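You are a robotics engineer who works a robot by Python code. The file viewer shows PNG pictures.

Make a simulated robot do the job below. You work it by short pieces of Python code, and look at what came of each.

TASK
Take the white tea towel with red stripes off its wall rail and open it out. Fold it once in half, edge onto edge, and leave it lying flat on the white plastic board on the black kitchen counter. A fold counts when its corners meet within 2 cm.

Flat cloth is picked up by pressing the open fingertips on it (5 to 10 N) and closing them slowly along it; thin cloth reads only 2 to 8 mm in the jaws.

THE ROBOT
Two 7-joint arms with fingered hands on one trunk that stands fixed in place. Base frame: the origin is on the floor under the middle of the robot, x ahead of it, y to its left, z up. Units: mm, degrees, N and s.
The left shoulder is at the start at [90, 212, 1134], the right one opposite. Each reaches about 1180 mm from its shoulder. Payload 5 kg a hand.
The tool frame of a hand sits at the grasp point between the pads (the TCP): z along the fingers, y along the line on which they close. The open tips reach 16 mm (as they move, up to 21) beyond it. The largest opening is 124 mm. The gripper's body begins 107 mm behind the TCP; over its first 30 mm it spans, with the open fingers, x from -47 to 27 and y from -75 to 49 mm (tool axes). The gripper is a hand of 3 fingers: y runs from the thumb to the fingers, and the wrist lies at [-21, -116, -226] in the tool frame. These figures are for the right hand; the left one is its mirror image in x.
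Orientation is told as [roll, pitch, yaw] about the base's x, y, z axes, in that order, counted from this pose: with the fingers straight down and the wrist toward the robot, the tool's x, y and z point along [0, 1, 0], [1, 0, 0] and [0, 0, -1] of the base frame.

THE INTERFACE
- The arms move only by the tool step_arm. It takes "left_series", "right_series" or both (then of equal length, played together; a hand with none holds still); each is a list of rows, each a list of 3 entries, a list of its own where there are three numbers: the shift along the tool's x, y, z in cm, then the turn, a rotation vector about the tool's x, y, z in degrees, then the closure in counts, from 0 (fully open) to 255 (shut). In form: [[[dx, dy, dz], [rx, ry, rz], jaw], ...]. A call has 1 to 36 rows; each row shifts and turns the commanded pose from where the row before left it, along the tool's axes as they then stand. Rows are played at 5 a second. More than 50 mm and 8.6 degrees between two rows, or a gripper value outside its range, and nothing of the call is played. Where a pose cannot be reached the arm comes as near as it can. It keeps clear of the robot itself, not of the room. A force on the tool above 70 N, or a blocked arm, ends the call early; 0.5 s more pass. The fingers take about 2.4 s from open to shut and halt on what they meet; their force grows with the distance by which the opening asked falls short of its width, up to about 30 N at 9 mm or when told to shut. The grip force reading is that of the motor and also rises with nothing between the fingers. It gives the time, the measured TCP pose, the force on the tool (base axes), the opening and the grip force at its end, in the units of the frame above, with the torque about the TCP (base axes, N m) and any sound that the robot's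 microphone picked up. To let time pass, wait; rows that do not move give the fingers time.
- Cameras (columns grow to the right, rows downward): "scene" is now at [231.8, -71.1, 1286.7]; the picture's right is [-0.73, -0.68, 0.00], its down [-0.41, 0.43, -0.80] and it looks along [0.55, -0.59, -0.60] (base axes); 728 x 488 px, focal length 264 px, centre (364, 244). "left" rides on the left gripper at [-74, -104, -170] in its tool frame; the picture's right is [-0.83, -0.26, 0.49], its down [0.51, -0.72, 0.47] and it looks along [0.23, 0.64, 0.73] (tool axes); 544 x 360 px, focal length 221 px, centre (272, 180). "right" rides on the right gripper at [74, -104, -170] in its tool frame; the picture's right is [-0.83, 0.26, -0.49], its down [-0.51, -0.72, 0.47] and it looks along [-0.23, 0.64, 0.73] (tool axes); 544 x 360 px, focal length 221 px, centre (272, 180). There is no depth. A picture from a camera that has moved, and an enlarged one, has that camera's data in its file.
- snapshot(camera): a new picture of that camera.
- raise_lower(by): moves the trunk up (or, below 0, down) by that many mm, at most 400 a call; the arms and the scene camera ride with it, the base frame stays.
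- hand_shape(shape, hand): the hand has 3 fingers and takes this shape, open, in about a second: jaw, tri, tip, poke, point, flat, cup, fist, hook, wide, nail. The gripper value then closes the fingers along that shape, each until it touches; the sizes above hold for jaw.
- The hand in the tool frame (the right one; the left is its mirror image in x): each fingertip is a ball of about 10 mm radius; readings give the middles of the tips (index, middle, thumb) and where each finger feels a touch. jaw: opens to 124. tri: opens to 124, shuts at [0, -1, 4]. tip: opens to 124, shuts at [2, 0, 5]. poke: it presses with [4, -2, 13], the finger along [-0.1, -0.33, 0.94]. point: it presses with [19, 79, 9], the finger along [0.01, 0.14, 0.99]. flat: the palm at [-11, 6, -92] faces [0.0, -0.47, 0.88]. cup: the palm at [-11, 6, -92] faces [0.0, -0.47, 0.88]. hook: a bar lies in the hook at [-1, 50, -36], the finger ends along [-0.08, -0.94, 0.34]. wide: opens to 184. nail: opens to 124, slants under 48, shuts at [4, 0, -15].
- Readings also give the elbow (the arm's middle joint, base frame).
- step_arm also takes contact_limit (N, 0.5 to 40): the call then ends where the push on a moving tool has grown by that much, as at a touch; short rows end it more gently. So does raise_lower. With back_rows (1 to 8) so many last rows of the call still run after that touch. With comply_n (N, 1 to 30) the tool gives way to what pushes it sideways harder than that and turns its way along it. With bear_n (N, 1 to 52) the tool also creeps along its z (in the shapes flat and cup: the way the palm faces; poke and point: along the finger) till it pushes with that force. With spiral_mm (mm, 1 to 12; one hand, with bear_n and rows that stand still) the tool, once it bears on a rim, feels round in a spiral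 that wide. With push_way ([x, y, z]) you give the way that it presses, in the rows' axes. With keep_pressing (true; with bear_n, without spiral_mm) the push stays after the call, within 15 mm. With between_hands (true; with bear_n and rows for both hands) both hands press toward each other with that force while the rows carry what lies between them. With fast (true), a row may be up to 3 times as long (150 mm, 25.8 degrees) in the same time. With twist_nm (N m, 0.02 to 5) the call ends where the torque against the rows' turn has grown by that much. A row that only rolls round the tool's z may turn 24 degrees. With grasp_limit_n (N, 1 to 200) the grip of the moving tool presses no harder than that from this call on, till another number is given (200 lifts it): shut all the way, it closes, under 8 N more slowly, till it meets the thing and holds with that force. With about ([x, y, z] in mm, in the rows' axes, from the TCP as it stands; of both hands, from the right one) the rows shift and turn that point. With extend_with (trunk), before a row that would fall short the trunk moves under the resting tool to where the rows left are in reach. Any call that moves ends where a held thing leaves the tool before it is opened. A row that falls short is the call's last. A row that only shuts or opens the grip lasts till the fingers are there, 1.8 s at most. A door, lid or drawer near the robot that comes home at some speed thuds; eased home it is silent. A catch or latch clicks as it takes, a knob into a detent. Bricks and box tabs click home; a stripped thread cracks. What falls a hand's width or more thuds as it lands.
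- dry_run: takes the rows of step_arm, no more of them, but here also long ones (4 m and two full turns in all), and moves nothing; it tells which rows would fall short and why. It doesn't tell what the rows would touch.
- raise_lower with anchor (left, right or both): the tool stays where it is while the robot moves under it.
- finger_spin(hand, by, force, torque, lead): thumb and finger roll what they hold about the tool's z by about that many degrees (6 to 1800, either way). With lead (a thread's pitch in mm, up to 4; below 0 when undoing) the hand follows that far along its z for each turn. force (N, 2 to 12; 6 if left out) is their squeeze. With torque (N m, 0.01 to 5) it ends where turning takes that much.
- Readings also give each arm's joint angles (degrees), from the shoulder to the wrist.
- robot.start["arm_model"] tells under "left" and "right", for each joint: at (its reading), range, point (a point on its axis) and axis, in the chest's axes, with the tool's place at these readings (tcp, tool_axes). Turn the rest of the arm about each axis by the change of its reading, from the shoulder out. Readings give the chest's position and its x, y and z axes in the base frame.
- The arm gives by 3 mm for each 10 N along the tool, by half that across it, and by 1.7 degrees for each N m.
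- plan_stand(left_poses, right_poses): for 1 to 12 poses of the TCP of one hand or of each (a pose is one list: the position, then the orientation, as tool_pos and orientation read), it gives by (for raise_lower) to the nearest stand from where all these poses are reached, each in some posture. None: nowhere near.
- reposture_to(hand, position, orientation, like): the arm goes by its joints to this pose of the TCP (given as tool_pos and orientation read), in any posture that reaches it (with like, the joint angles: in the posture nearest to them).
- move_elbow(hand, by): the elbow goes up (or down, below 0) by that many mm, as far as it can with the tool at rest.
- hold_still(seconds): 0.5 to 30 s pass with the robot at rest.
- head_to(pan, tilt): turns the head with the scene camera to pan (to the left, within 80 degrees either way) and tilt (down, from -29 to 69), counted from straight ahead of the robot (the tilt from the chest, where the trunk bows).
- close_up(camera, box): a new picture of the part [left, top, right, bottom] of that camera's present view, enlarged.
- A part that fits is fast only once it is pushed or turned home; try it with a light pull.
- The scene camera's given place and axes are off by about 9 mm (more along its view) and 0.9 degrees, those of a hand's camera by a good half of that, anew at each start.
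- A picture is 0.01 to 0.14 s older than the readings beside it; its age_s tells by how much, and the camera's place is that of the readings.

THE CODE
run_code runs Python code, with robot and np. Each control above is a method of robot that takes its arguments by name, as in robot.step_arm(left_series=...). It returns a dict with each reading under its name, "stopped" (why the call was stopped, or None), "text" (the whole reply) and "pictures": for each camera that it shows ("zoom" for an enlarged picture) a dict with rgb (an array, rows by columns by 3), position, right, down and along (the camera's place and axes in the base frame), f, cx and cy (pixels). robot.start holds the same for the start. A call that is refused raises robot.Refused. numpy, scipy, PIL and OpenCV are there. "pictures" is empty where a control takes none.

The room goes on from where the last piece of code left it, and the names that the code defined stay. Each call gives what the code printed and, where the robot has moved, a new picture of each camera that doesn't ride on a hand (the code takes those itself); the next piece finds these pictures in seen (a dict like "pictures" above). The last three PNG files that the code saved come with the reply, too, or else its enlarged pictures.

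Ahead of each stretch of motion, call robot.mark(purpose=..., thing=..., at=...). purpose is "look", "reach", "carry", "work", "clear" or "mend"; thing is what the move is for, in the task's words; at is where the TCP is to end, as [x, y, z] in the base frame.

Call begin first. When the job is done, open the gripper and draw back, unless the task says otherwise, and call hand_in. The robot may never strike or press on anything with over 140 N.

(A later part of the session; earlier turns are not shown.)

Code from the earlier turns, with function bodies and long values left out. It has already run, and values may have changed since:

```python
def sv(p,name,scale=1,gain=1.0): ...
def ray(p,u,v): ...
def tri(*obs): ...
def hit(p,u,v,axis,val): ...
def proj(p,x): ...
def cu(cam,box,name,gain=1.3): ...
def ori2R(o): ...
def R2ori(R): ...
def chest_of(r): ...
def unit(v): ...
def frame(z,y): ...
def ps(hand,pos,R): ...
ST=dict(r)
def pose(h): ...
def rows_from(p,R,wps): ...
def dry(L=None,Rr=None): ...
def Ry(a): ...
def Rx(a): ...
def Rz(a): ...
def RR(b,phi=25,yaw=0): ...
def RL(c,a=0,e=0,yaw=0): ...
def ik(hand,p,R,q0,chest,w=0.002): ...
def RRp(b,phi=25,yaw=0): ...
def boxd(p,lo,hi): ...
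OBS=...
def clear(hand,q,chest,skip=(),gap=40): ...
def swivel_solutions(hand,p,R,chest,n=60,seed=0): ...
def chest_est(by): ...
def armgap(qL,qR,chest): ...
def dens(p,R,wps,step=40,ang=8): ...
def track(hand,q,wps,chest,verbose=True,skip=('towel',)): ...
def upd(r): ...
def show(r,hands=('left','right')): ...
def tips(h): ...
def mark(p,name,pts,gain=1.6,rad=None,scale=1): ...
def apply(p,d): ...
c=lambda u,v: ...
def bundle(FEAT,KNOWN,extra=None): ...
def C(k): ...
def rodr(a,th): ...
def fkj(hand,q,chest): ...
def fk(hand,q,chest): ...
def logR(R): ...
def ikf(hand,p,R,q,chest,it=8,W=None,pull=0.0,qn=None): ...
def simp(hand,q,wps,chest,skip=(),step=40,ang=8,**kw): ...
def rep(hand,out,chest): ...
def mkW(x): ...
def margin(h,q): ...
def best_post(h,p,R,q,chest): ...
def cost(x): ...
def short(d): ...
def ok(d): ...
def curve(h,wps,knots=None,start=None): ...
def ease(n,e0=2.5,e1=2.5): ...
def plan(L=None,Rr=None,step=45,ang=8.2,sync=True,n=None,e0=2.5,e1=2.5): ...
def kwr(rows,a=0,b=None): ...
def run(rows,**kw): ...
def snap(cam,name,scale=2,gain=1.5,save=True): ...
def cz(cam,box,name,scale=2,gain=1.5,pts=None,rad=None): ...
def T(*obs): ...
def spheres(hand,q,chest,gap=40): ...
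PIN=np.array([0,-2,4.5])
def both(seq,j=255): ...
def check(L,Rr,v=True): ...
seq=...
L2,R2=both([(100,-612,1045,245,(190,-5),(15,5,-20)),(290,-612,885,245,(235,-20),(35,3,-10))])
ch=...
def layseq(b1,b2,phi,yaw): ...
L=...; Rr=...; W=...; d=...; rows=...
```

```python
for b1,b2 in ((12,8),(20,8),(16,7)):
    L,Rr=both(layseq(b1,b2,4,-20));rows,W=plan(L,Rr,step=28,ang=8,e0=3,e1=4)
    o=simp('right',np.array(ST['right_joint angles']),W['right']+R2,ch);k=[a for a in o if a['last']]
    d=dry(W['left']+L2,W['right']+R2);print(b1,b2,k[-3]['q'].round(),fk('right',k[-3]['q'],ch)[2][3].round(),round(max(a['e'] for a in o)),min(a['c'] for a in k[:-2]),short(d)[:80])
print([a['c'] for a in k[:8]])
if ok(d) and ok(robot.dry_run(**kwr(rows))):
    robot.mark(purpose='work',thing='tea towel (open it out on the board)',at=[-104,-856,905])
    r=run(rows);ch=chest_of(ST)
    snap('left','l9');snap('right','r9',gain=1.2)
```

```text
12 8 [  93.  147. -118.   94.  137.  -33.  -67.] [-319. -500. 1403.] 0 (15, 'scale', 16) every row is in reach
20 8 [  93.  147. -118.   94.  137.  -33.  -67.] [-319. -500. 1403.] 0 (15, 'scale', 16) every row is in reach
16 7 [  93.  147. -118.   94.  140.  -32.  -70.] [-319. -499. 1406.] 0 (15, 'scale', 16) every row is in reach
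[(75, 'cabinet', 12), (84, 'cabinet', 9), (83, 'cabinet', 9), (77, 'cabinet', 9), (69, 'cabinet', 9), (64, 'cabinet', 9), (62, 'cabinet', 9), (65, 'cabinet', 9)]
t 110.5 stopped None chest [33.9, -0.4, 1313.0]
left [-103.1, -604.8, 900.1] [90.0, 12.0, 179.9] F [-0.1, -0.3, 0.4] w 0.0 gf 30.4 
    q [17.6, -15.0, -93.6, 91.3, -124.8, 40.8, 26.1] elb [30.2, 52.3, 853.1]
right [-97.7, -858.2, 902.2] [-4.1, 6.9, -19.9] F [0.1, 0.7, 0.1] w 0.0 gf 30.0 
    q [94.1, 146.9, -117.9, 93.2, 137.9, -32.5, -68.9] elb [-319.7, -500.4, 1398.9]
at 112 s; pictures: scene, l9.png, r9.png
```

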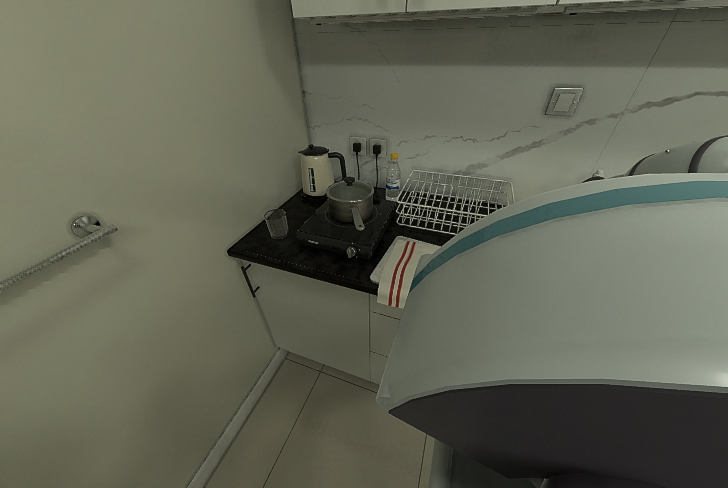

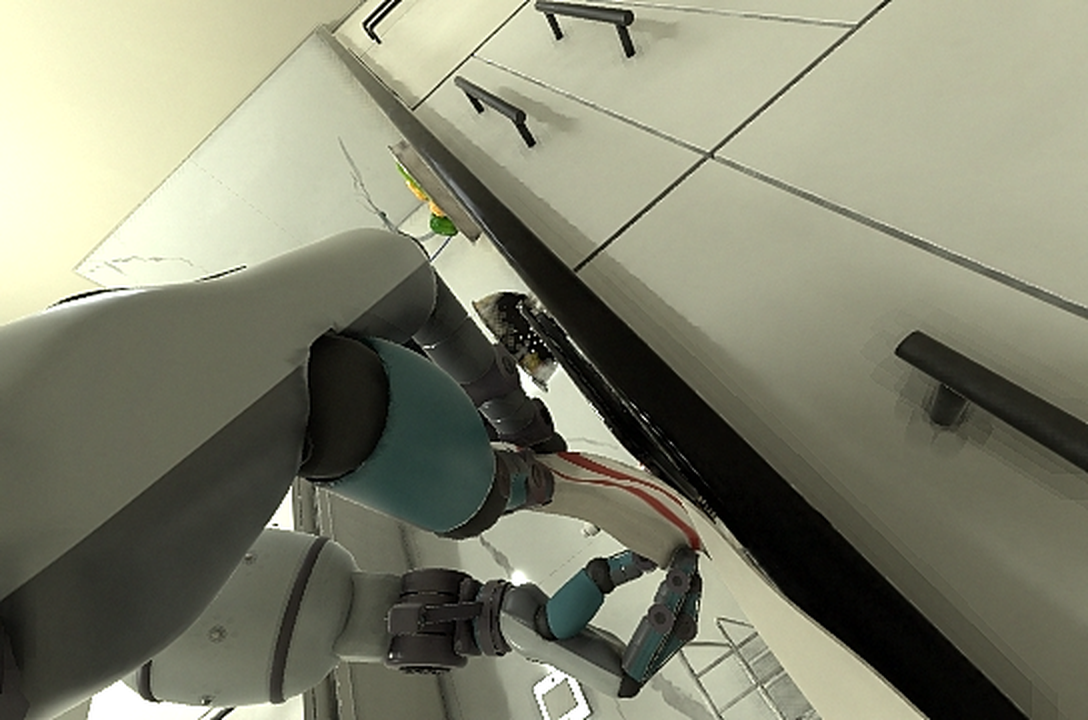

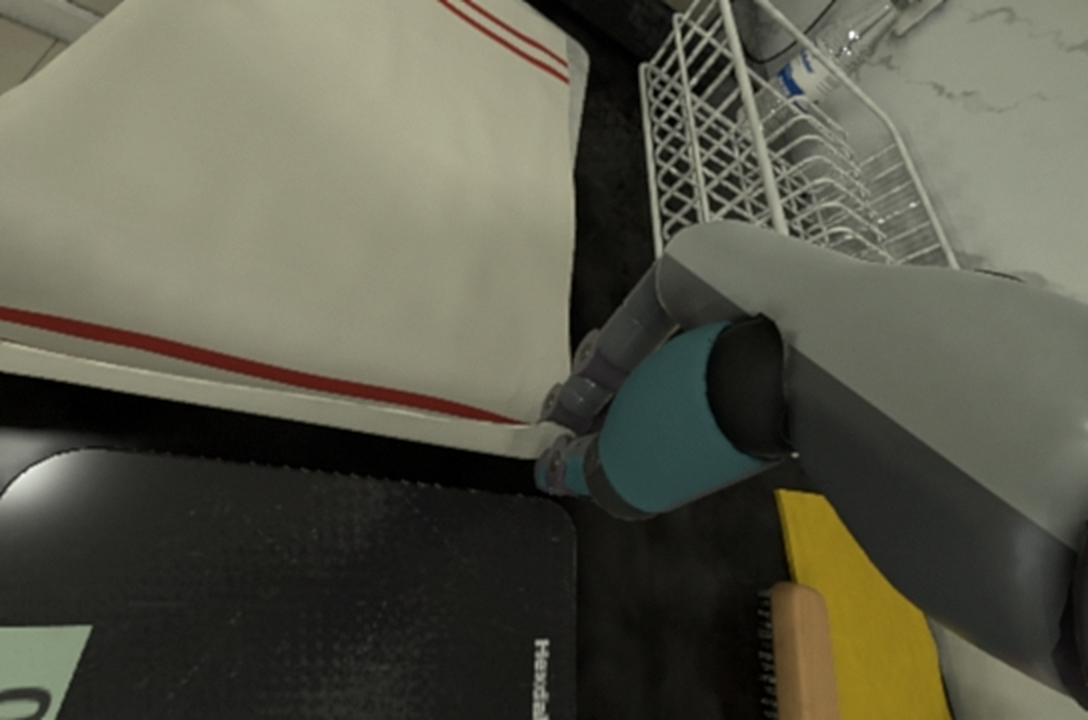

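```python
cz('scene',[360,225,450,315],'z14',scale=1.5)
cz('right',[190,0,320,85],'zr9',gain=1.6)
print([t.round() for t in tips('left')],[t.round() for t in tips('right')])
print('far edge',[hit(C('r9'),u/2,v/2,2,862) for u,v in[(567,38),(569,85),(574,200),(571,330)]])
print('near edge',[hit(C('r9'),u/2,v/2,2,858) for u,v in[(125,0),(70,45),(0,92)]])
print('scale',[hit(C('r9'),u/2,v/2,2,875) for u,v in[(100,448),(530,497),(575,560)]])
```

```text
[array([-103., -610.,  891.]), array([-109., -611.,  915.]), array([ -94., -608.,  905.])] [array([ -90., -852.,  895.]), array([ -99., -873.,  899.]), array([-106., -857.,  899.])]
far edge [array([ 319.5, -883.1,  862. ]), array([ 249.6, -886.1,  862. ]), array([ 112.1, -892.2,  862. ]), array([  -5.9, -890.2,  862. ])]
near edge [array([ 103.1, -619. ,  858. ]), array([  60., -614.,  858.]), array([  20.4, -606.7,  858. ])]
scale [array([-119.8, -691.5,  875. ]), array([-119. , -857.4,  875. ]), array([-147.1, -885. ,  875. ])]
at 117 s; pictures: z14.png, zr9.png
```

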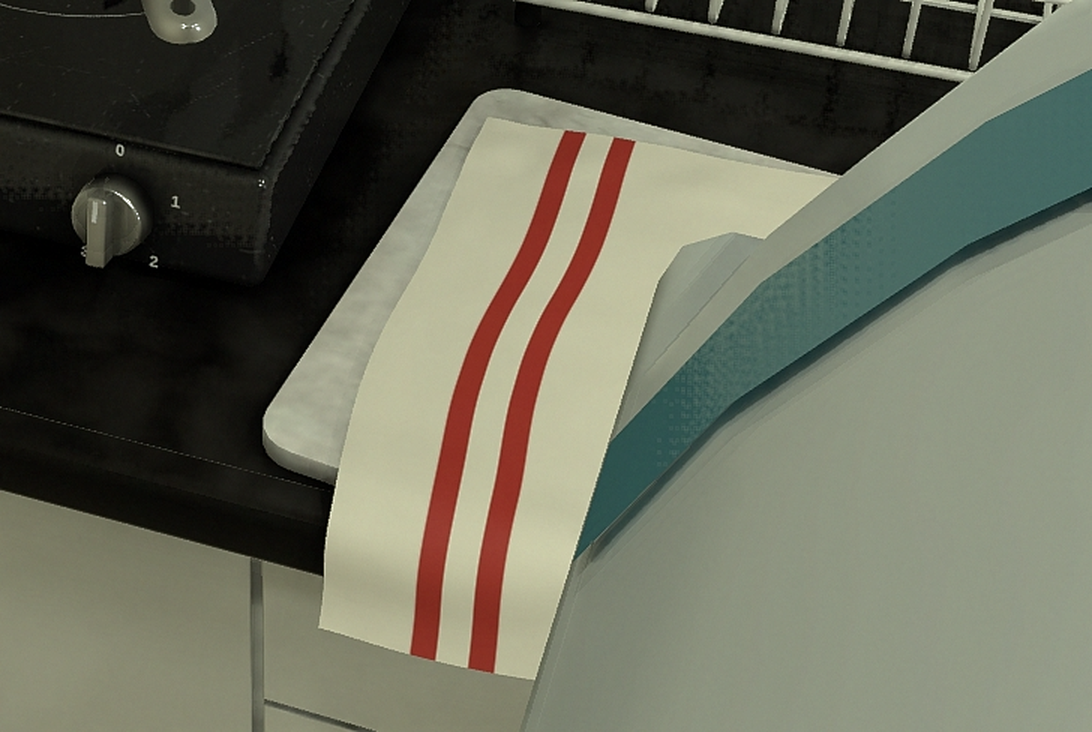

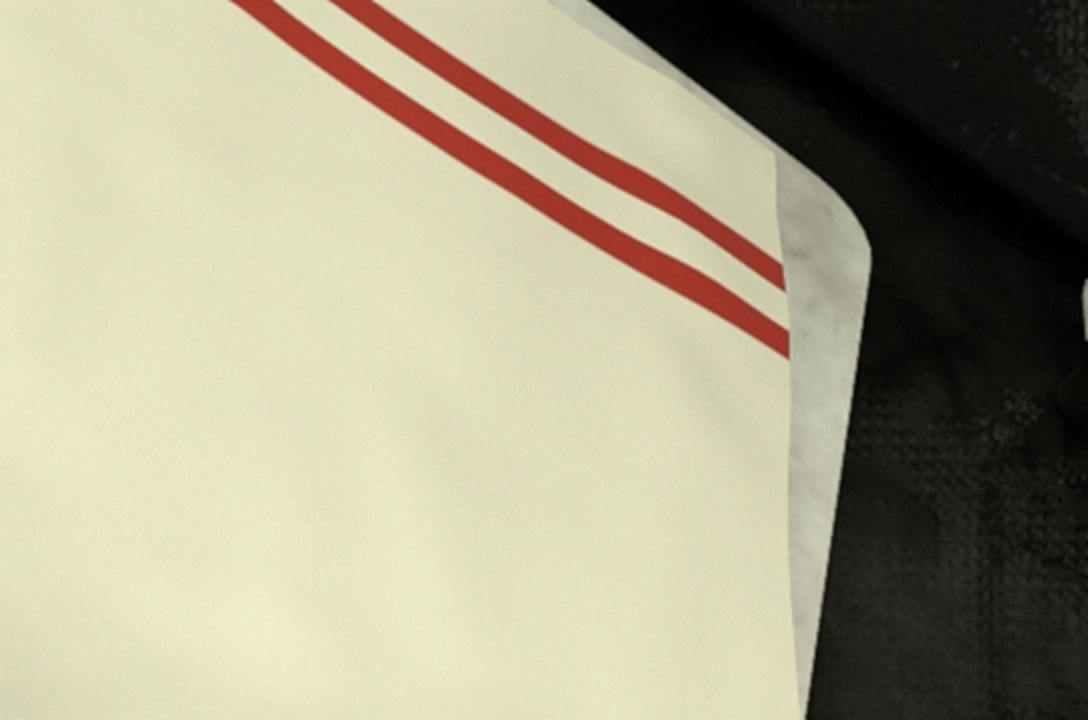

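```python
print('B2',T(('z14',489/1.5,118/1.5),('zr9',776/2,153/2)),hit(C('z14'),489/1.5,118/1.5,2,863))
print('stripe far',T(('z14',565/1.5,130/1.5),('zr9',782/2,265/2)),T(('z14',635/1.5,141/1.5),('zr9',789/2,360/2)))
print('B edge',[hit(C('z14'),u/1.5,v/1.5,2,863) for u,v in[(440,222),(410,282),(375,345),(350,420),(337,475)]])
for zz in(860,850,840,830):print('B1',zz,hit(C('z14'),319/1.5,628/1.5,2,zz),hit(C('z14'),535/1.5,680/1.5,2,zz))
print('board',[hit(C('z14'),u/1.5,v/1.5,2,860) for u,v in[(268,408),(478,97),(520,90),(838,174),(335,466)]])
print('counter bevel',[hit(C('z14'),u/1.5,v/1.5,2,850) for u,v in[(0,407),(325,487)]],'lower edge',[hit(C('z14'),u/1.5,v/1.5,1,-626) for u,v in[(0,492),(320,575)]])
```

```text
B2 (array([ 317.7, -880.4,  863. ]), [0.2, 0.2]) [ 317.6 -880.1  863. ]
stripe far (array([ 282.9, -884.7,  860.7]), [0.4, 0.4]) (array([ 251.1, -887. ,  860.6]), [0.4, 0.4])
B edge [array([ 318.6, -800.5,  863. ]), array([ 319.8, -758.5,  863. ]), array([ 322.3, -716.8,  863. ]), array([ 319. , -672.7,  863. ]), array([ 314.8, -643.2,  863. ])]
B1 860 [ 299.  -573.5  860. ] [ 221.8 -576.7  860. ]
B1 850 [ 301.5 -581.4  850. ] [ 223.  -584.6  850. ]
B1 840 [ 303.9 -589.3  840. ] [ 224.2 -592.6  840. ]
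B1 830 [ 306.4 -597.2  830. ] [ 225.4 -600.6  830. ]
board [array([ 352.3, -671.3,  860. ]), array([ 327.4, -898.2,  860. ]), array([ 310.2, -909.9,  860. ]), array([ 161.5, -894. ,  860. ]), array([ 317.8, -650.2,  860. ])]
counter bevel [array([ 457.6, -645.8,  850. ]), array([ 320.8, -647.5,  850. ])] lower edge [array([ 450.8, -626. ,  822.9]), array([ 315.4, -626. ,  824.7])]
at 117 s; pictures: none, as the robot has not moved
```

```python
print('hob side top',[hit(C('z14'),u/1.5,v/1.5,2,912) for u,v in[(268,165),(320,85),(378,0)]],'bottom',[hit(C('z14'),u/1.5,v/1.5,2,858) for u,v in[(262,283),(340,130),(405,10)]])
OBS['hob']=([385,-1070,850],[668,-725,914])
seq=[(-62,-610,975,248,(172,0),(10,4,-20)),
 (8,-610,1030,248,(180,0),(14,4,-20)),
 (88,-610,1047,248,(192,-3),(18,4,-18)),
 (168,-610,1028,248,(205,-8),(22,3,-14)),
 (232,-610,975,248,(218,-12),(27,2,-10)),
 (268,-611,922,249,(230,-15),(30,1,-6)),
 (283,-611,884,249,(237,-16),(32,0,-4))]
L,Rr=both(seq)
L[-1]=(L[-1][0]+[-4,0,-4],L[-1][1],255);Rr[-1]=(Rr[-1][0]+[3,0,2],Rr[-1][1],255)
check(L,Rr)
rows,W=plan(L,Rr,step=30,ang=8,e0=2.5,e1=5);print(len(rows['left']),short(robot.dry_run(**kwr(rows))))
```

```text
hob side top [array([ 381.4, -755.2,  912. ]), array([ 378.6, -815.3,  912. ]), array([ 374.2, -886.4,  912. ])] bottom [array([ 380. , -742.9,  858. ]), array([ 381.5, -855.4,  858. ]), array([ 381. , -959.8,  858. ])]
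   l [ -64. -606.  975.] [  19.  -17.  -90.   98. -125.   47.   34.] err 0 elb [ 41.  36. 860.] (46, 'scale', 15)
   l [   6. -606. 1030.] [  22.  -19.  -82.  100. -118.   52.   38.] err 0 elb [ 67.  19. 867.] (112, 'board', 15)
   l [  86. -606. 1047.] [  22.  -20.  -74.   99. -109.   53.   41.] err 0 elb [ 74.  14. 869.] (157, 'board', 15)
   l [ 166. -606. 1029.] [  21.  -21.  -66.   95. -102.   51.   43.] err 0 elb [ 70.  12. 870.] (148, 'board', 17)
   l [ 230. -606.  977.] [ 20. -21. -59.  87. -95.  51.  43.] err 0 elb [ 66.   9. 871.] (98, 'board', 14)
   l [ 266. -607.  924.] [ 19. -23. -53.  80. -89.  51.  44.] err 0 elb [ 61.   1. 875.] (44, 'board', 14)
   l [ 277. -607.  883.] [ 18. -23. -51.  74. -84.  51.  42.] err 0 elb [ 61.  -1. 876.] (2, 'board', 14)
   r [ -59. -859.  979.] [  83.  146. -110.   98.  139.  -33.  -61.] err 0 elb [-287. -507. 1472.] (40, 'scale', 14)
   r [  11. -859. 1034.] [  70.  143. -100.  101.  140.  -33.  -51.] err 0 elb [-226. -529. 1534.] (52, 'rack', 16)
   r [  91. -859. 1051.] [ 60. 138. -90. 101. 139. -34. -43.] err 0 elb [-156. -560. 1562.] (63, 'rack', 16)
   r [ 171. -859. 1031.] [ 51. 131. -82.  98. 137. -36. -38.] err 0 elb [ -86. -599. 1553.] (59, 'rack', 16)
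   r [ 236. -859.  978.] [ 42. 121. -73.  93. 133. -38. -33.] err 0 elb [ -17. -639. 1514.] (51, 'rack', 18)
   r [ 272. -860.  925.] [ 36. 114. -67.  87. 129. -40. -32.] err 0 elb [  22. -664. 1465.] (32, 'pothandle', 12)
   r [ 290. -860.  889.] [ 33. 108. -63.  83. 126. -43. -31.] err 0 elb [  41. -676. 1427.] (8, 'board', 15)
[(180, 8, 19), (155, 8, 19), (173, 8, 19), (191, 16, 13), (194, 16, 13), (196, 16, 13), (203, 16, 13)]
every row is in reach
23 every row is in reach
at 121 s; pictures: scene
```

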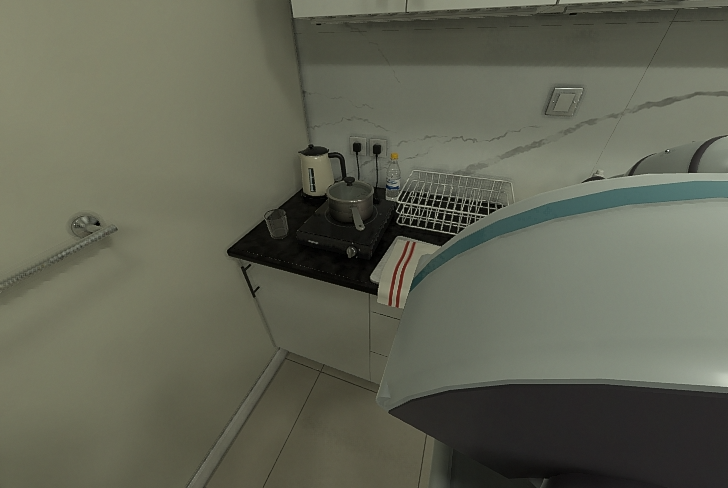

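```python
seq[-2]=(258,-611,940,249,(227,-14),(29,1,-7));seq[-1]=(279,-611,897,249,(237,-16),(32,0,-4))
L,Rr=both(seq);L[-1]=(L[-1][0]+[-3,0,-3],L[-1][1],255);Rr[-1]=(Rr[-1][0]+[3,0,1],Rr[-1][1],255)
rows,W=plan(L,Rr,step=30,ang=8,e0=2.5,e1=5)
if ok(robot.dry_run(**kwr(rows))):
    robot.mark(purpose='work',thing='tea towel (fold in half)',at=[288,-860,889])
    r=run(rows);ch=chest_of(ST)
    snap('left','l10');snap('right','r10',gain=1.2);cz('scene',[360,215,460,320],'z15',scale=1.5)
    print([t.round() for t in tips('left')],[t.round() for t in tips('right')])
```

```text
t 129.3 stopped None chest [32.7, 0.3, 1313.3]
left [271.9, -608.3, 897.3] [67.4, -53.6, -152.5] F [0.8, -2.3, 0.5] w 0.0 gf 29.7 
    q [44.6, -12.1, -82.3, 76.1, -26.2, 25.1, 16.8] elb [244.6, 77.1, 889.6]
right [285.6, -861.9, 902.7] [-0.2, 31.8, -4.5] F [-0.5, 0.9, -0.2] w 0.0 gf 29.8 
    q [34.2, 109.7, -63.7, 83.8, 126.4, -43.1, -31.0] elb [37.5, -673.9, 1439.8]
[array([ 264., -614.,  893.]), array([ 284., -615.,  907.]), array([ 280., -609.,  890.])] [array([ 287., -854.,  895.]), array([ 286., -876.,  897.]), array([ 277., -863.,  904.])]
at 132 s; pictures: scene, l10.png, r10.png, z15.png
```

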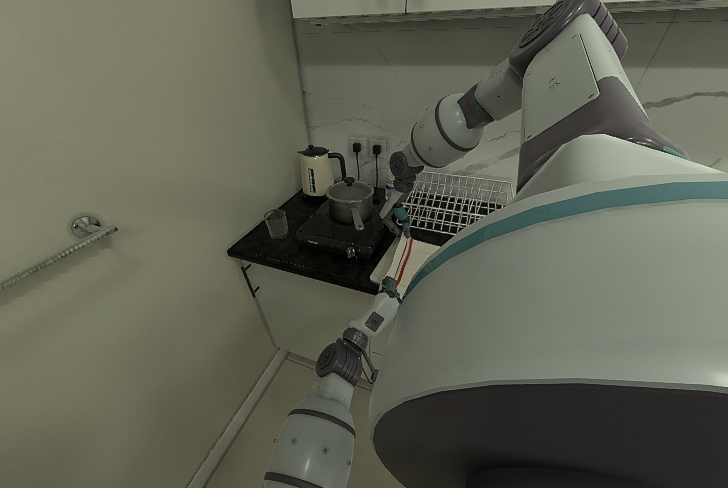

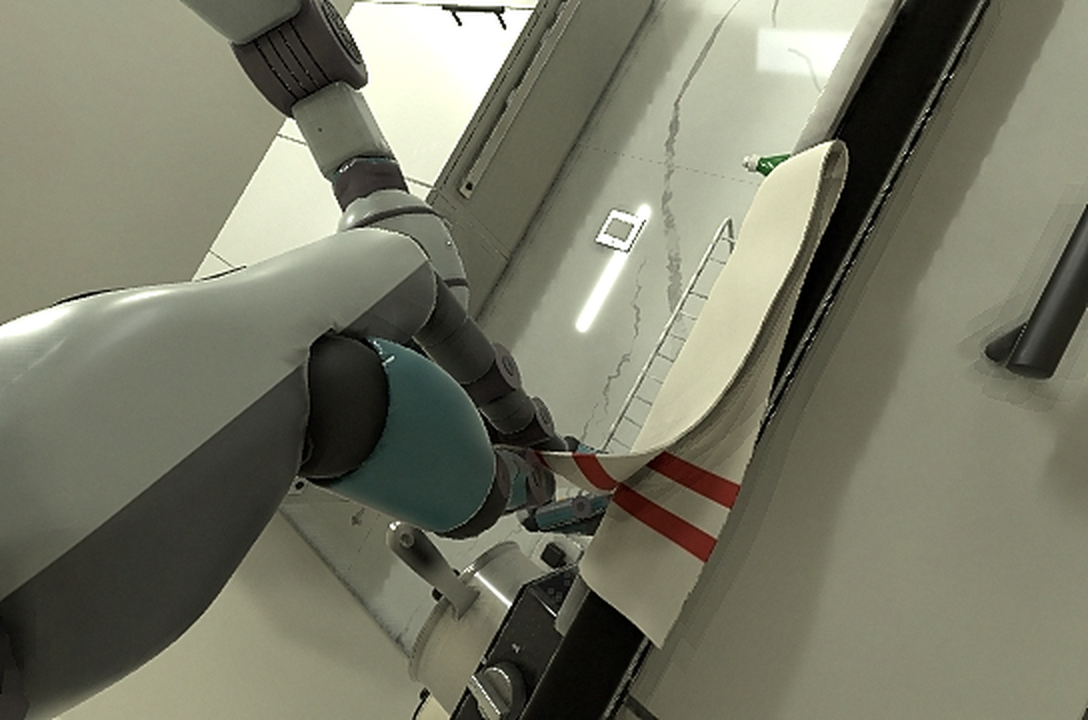

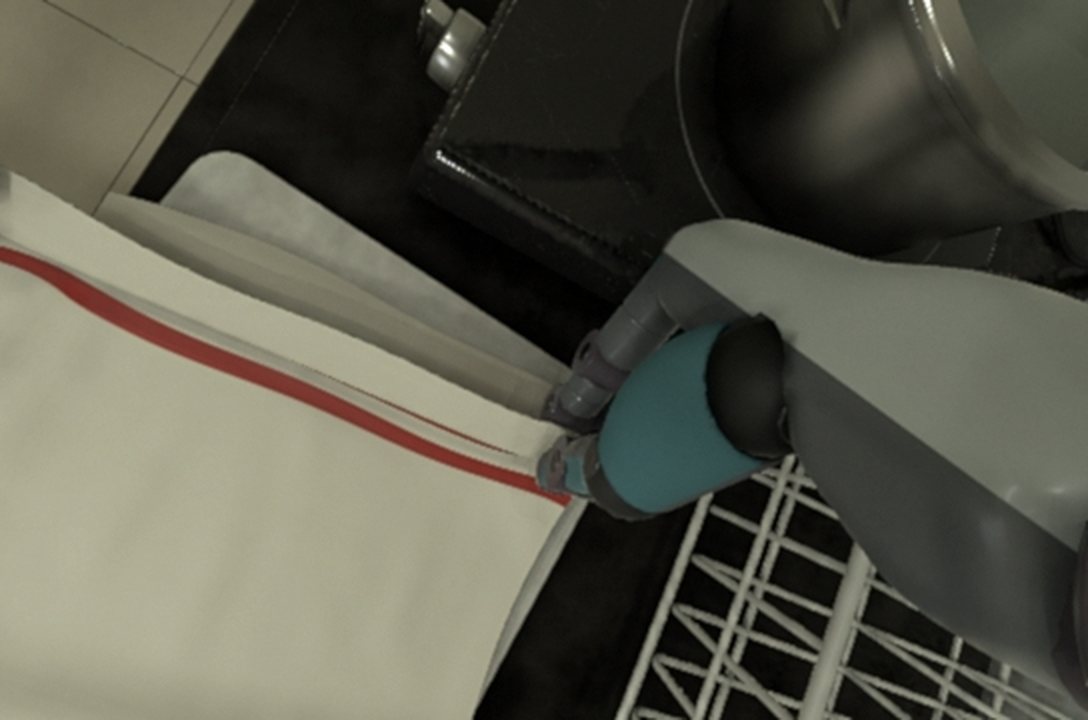

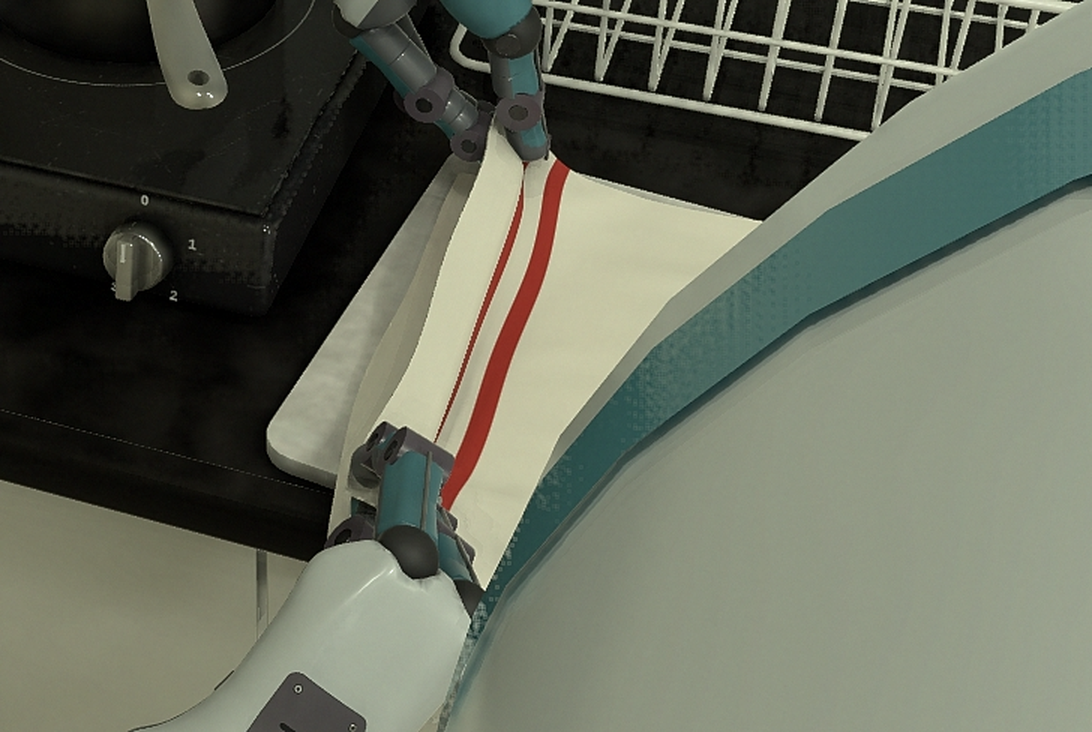

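```python
cz('left',[255,190,400,335],'zl10',gain=1.3)
cz('left',[350,50,450,200],'zl10b',gain=1.3)
print('B1',T(('l10',659/2,646/2),('z14',319/1.5,628/1.5)))
print('B stripes',T(('l10',708/2,562/2),('z14',410/1.5,654/1.5)),T(('l10',738/2,484/2),('z14',494/1.5,673/1.5)))
print('top near edge',[hit(C('l10'),u/2,v/2,1,-593) for u,v in[(533,450),(597,454),(650,449),(700,420),(760,330),(800,250),(832,145),(847,155),(825,230)]])
print('counter top edge/lower',[hit(C('l10'),u/2,v/2,1,-630) for u,v in[(590,590),(523,715),(643,640),(600,715),(900,0),(985,0)]])
print('far top stripe',T(('z15',569/1.5,169/1.5),('r10',568/2,505/2)),'A edge',[T(('z15',u/1.5,v/1.5),('r10',a/2,b/2)) for u,v,a,b in[(440,275,300,312)]])
print('far edge top layer',[hit(C('r10'),u/2,v/2,2,866) for u,v in[(530,570),(510,610),(490,670),(475,715)]])
```

```text
B1 (array([ 308.7, -612.5,  811.7]), [2.4, 2.4])
B stripes (array([ 271.9, -612.6,  810.4]), [3.1, 3.1]) (array([ 239.5, -611.2,  813.9]), [2.9, 2.9])
top near edge [array([ 266.3, -593. ,  889.3]), array([ 253.5, -593. ,  863.4]), array([ 241.1, -593. ,  845.8]), array([ 222.3, -593. ,  834.5]), array([ 181.5, -593. ,  830.6]), array([ 146.8, -593. ,  831.3]), array([ 101.5, -593. ,  838.9]), array([ 104.6, -593. ,  832.3]), array([ 136.5, -593. ,  826.7])]
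counter top edge/lower [array([ 311.7, -630. ,  847.2]), array([ 375.1, -630. ,  847.5]), array([ 314.5, -630. ,  818.3]), array([ 350.9, -630. ,  819.6]), array([  -8.8, -630. ,  848.5]), array([  -9.6, -630. ,  815.7])]
far top stripe (array([ 259.7, -886.5,  875.4]), [1.8, 1.8]) A edge [(array([ 291.7, -735.3,  913.5]), [0.8, 0.8])]
far edge top layer [array([ 217.1, -886. ,  866. ]), array([ 194.4, -884.4,  866. ]), array([ 163. , -887.5,  866. ]), array([ 140.1, -889.7,  866. ])]
at 136 s; pictures: zl10.png, zl10b.png
```

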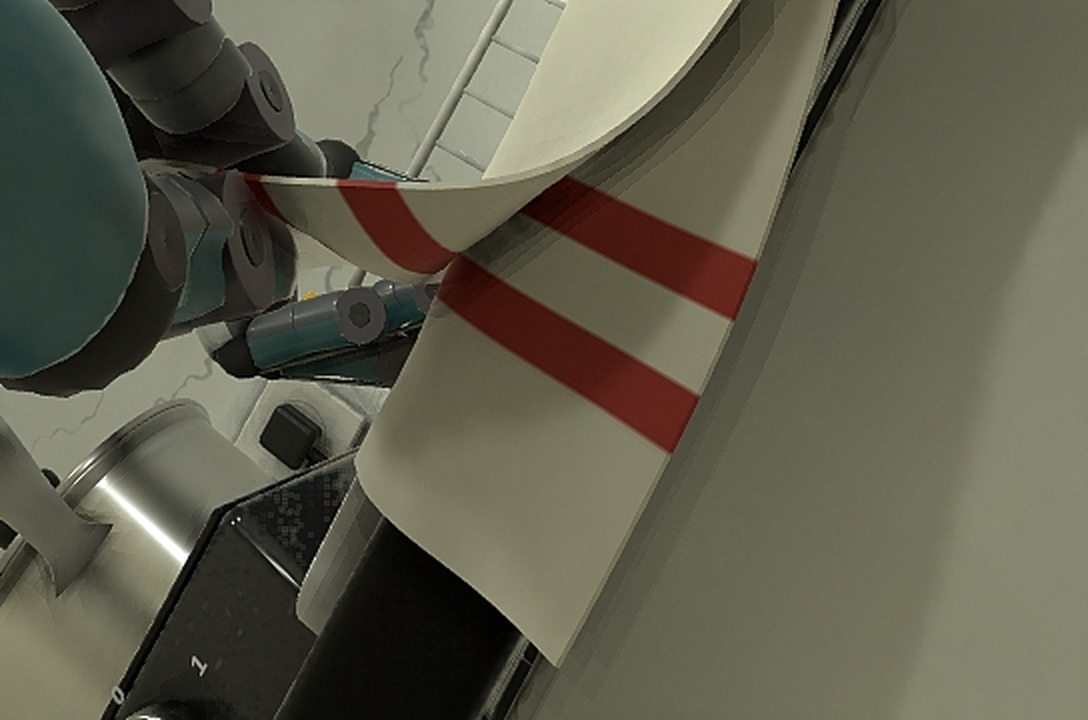

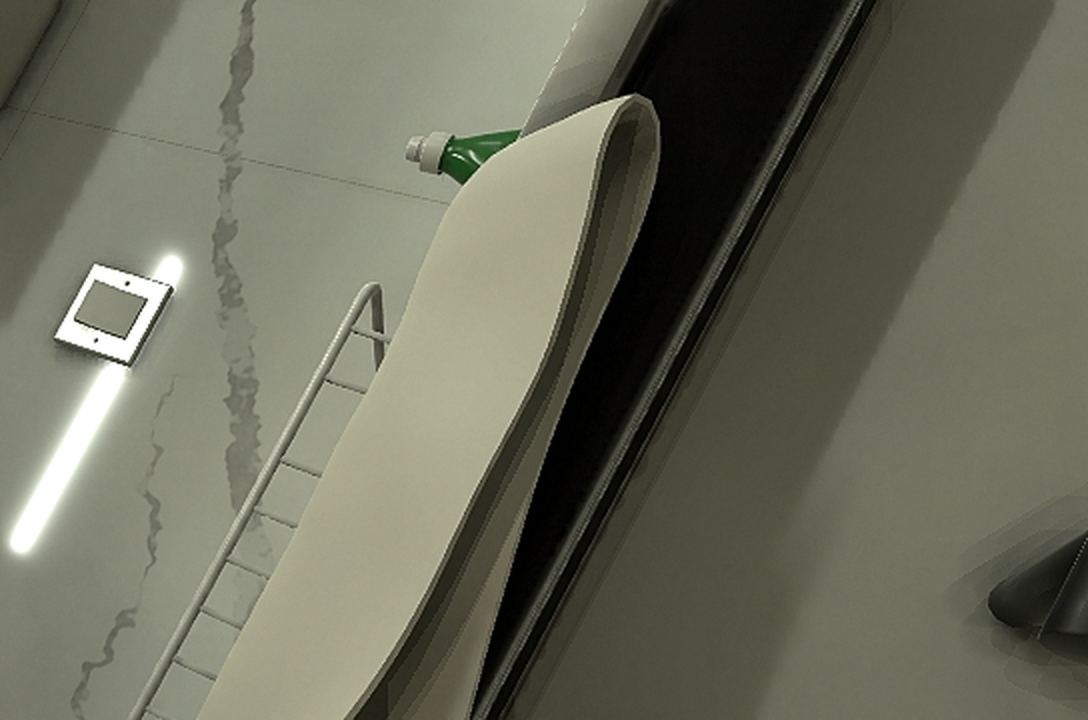

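```python
def two(rowsdef,j=255):
    L=[];Rr=[]
    for pl,l,pr,r_ in rowsdef:
        A=RL(*l);B=RR(*r_);L.append((np.array(pl,float)-A@PIN,A,j));Rr.append((np.array(pr,float)-B@PIN,B,j))
    return L,Rr
L,Rr=two([((222,-611,972),(225,-13),(228,-860,975),(28,1,-6)),
 ((152,-611,1036),(208,-8),(160,-860,1038),(23,2,-10)),
 ((108,-611,1052),(200,-6),(118,-860,1056),(20,2,-12)),
 ((118,-611,1014),(203,-7),(132,-860,1020),(22,2,-11)),
 ((168,-611,958),(215,-10),(184,-860,966),(26,1,-8)),
 ((222,-611,903),(228,-13),(238,-860,914),(30,1,-5)),
 ((258,-611,876),(238,-15),(275,-860,887),(33,0,-3))])
rows,W=plan(L,Rr,step=32,ang=8,e0=2,e1=4);print(len(rows['left']))
d=robot.dry_run(**kwr(rows));print(short(d))
if ok(d):
    robot.mark(purpose='mend',thing='tea towel (even up the fold)',at=[277,-860,891])
    r=run(rows);ch=chest_of(ST)
    snap('left','l11');snap('right','r11',gain=1.2);cz('scene',[360,215,460,320],'z16',scale=1.5)
    print([t.round() for t in tips('left')],[t.round() for t in tips('right')])
```

```text
1
every row is in reach
t 140.5 stopped None chest [32.1, 0.8, 1314.1]
left [256.8, -606.6, 880.1] [67.2, -55.0, -152.9] F [0.1, -0.6, 0.0] w 0.0 gf 29.9 
    q [42.6, -12.1, -82.8, 74.4, -23.9, 27.2, 13.8] elb [228.6, 75.9, 884.0]
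right [279.6, -858.1, 890.3] [0.4, 33.1, -2.7] F [0.8, 1.4, 0.0] w 0.0 gf 29.8 
    q [33.8, 108.6, -63.9, 83.2, 125.9, -43.8, -32.2] elb [35.3, -674.2, 1430.1]
[array([ 249., -611.,  876.]), array([ 269., -613.,  890.]), array([ 264., -607.,  873.])] [array([ 281., -850.,  882.]), array([ 280., -872.,  885.]), array([ 271., -859.,  891.])]
at 143 s; pictures: scene, l11.png, r11.png, z16.png
```

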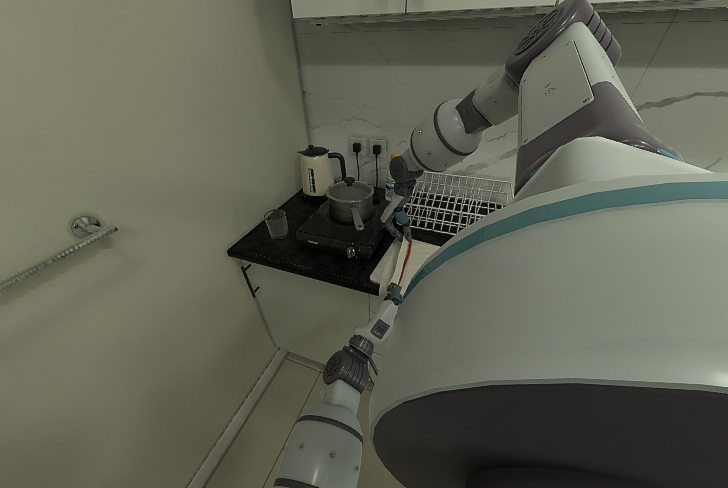

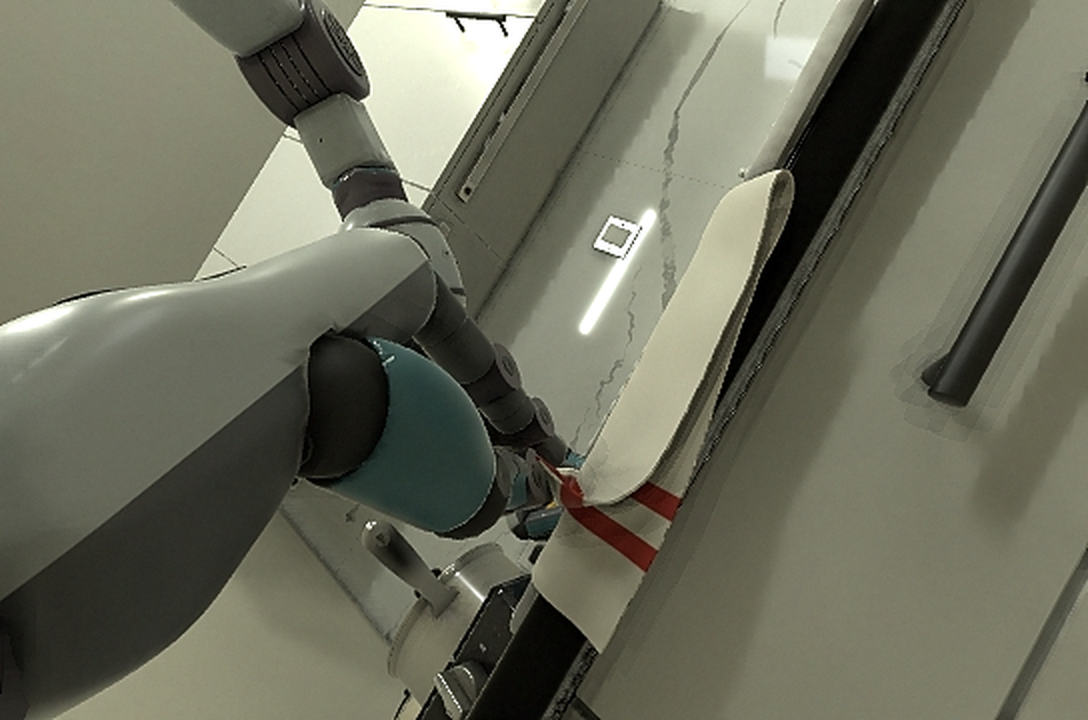

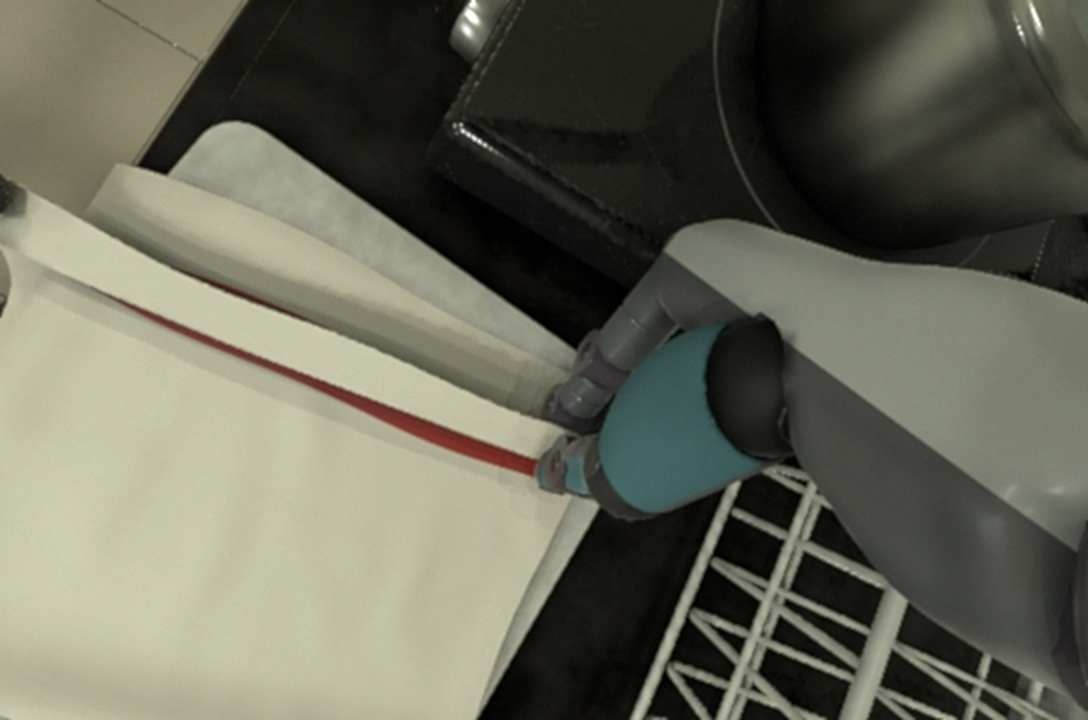

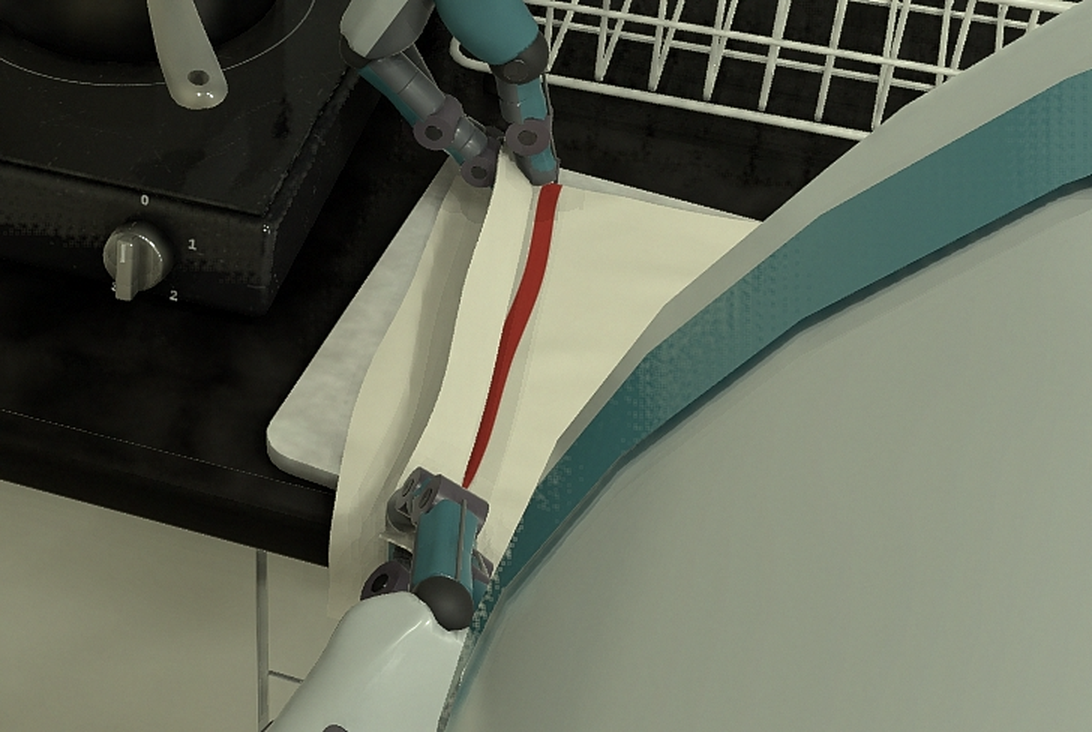

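```python
_plan=plan
def plan(L=None,Rr=None,step=45,ang=8.2,n=None,**kw):
    m=1
    for h,w in(('left',L),('right',Rr)):
        if w:
            Pp=np.array([pose(h)[0]]+[a[0] for a in w]);m=max(m,int(np.linalg.norm(np.diff(Pp,axis=0),axis=1).sum()/step))
    return _plan(L,Rr,step=step,ang=ang,n=max(m,n or 1),**kw)
L,Rr=two([((222,-611,962),(225,-13),(232,-860,968),(28,1,-6)),
 ((152,-611,1036),(208,-8),(160,-860,1038),(23,2,-10)),
 ((108,-611,1052),(200,-6),(118,-860,1056),(20,2,-12)),
 ((118,-611,1014),(203,-7),(132,-860,1020),(22,2,-11)),
 ((168,-611,958),(215,-10),(184,-860,966),(26,1,-8)),
 ((222,-611,903),(228,-13),(238,-860,914),(30,1,-5)),
 ((258,-611,876),(238,-15),(275,-860,887),(33,0,-3))])
rows,W=plan(L,Rr,step=32,ang=8,e0=2,e1=4);print(len(rows['left']),[w[0].round().tolist() for w in W['left']])
d=robot.dry_run(**kwr(rows));print(short(d))
if ok(d) and len(rows['left'])>15:
    robot.mark(purpose='mend',thing='tea towel (even up the fold)',at=[277,-860,891])
    r=run(rows);ch=chest_of(ST)
    snap('left','l11');snap('right','r11',gain=1.2);cz('scene',[360,215,460,320],'z16',scale=1.5)
    print([t.round() for t in tips('left')],[t.round() for t in tips('right')])
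```

```text
22 [[254.0, -607.0, 889.0], [248.0, -607.0, 908.0], [238.0, -607.0, 932.0], [226.0, -607.0, 954.0], [213.0, -607.0, 975.0], [197.0, -607.0, 996.0], [179.0, -607.0, 1015.0], [160.0, -607.0, 1031.0], [136.0, -607.0, 1043.0], [108.0, -607.0, 1052.0], [108.0, -607.0, 1041.0], [117.0, -607.0, 1012.0], [131.0, -607.0, 993.0], [150.0, -607.0, 975.0], [168.0, -607.0, 957.0], [186.0, -607.0, 938.0], [205.0, -607.0, 919.0], [222.0, -607.0, 903.0], [237.0, -607.0, 892.0], [247.0, -607.0, 885.0], [254.0, -607.0, 880.0], [256.0, -607.0, 879.0]]
every row is in reach
t 150.6 stopped None chest [34.0, 0.1, 1314.4]
left [255.6, -607.6, 877.3] [67.0, -55.0, -153.1] F [-0.8, -1.8, -0.2] w 0.0 gf 30.0 
    q [43.0, -12.2, -83.1, 74.1, -23.3, 27.4, 13.6] elb [232.6, 76.5, 887.2]
right [277.6, -860.9, 891.1] [-0.5, 33.0, -3.0] F [0.1, 2.7, -0.1] w 0.0 gf 30.1 
    q [40.1, 108.0, -67.4, 83.5, 121.4, -45.0, -30.0] elb [28.2, -677.5, 1422.5]
[array([ 248., -612.,  873.]), array([ 268., -614.,  887.]), array([ 263., -608.,  870.])] [array([ 279., -853.,  883.]), array([ 278., -875.,  886.]), array([ 269., -862.,  892.])]
at 153 s; pictures: scene, l11.png, r11.png, z16.png
```

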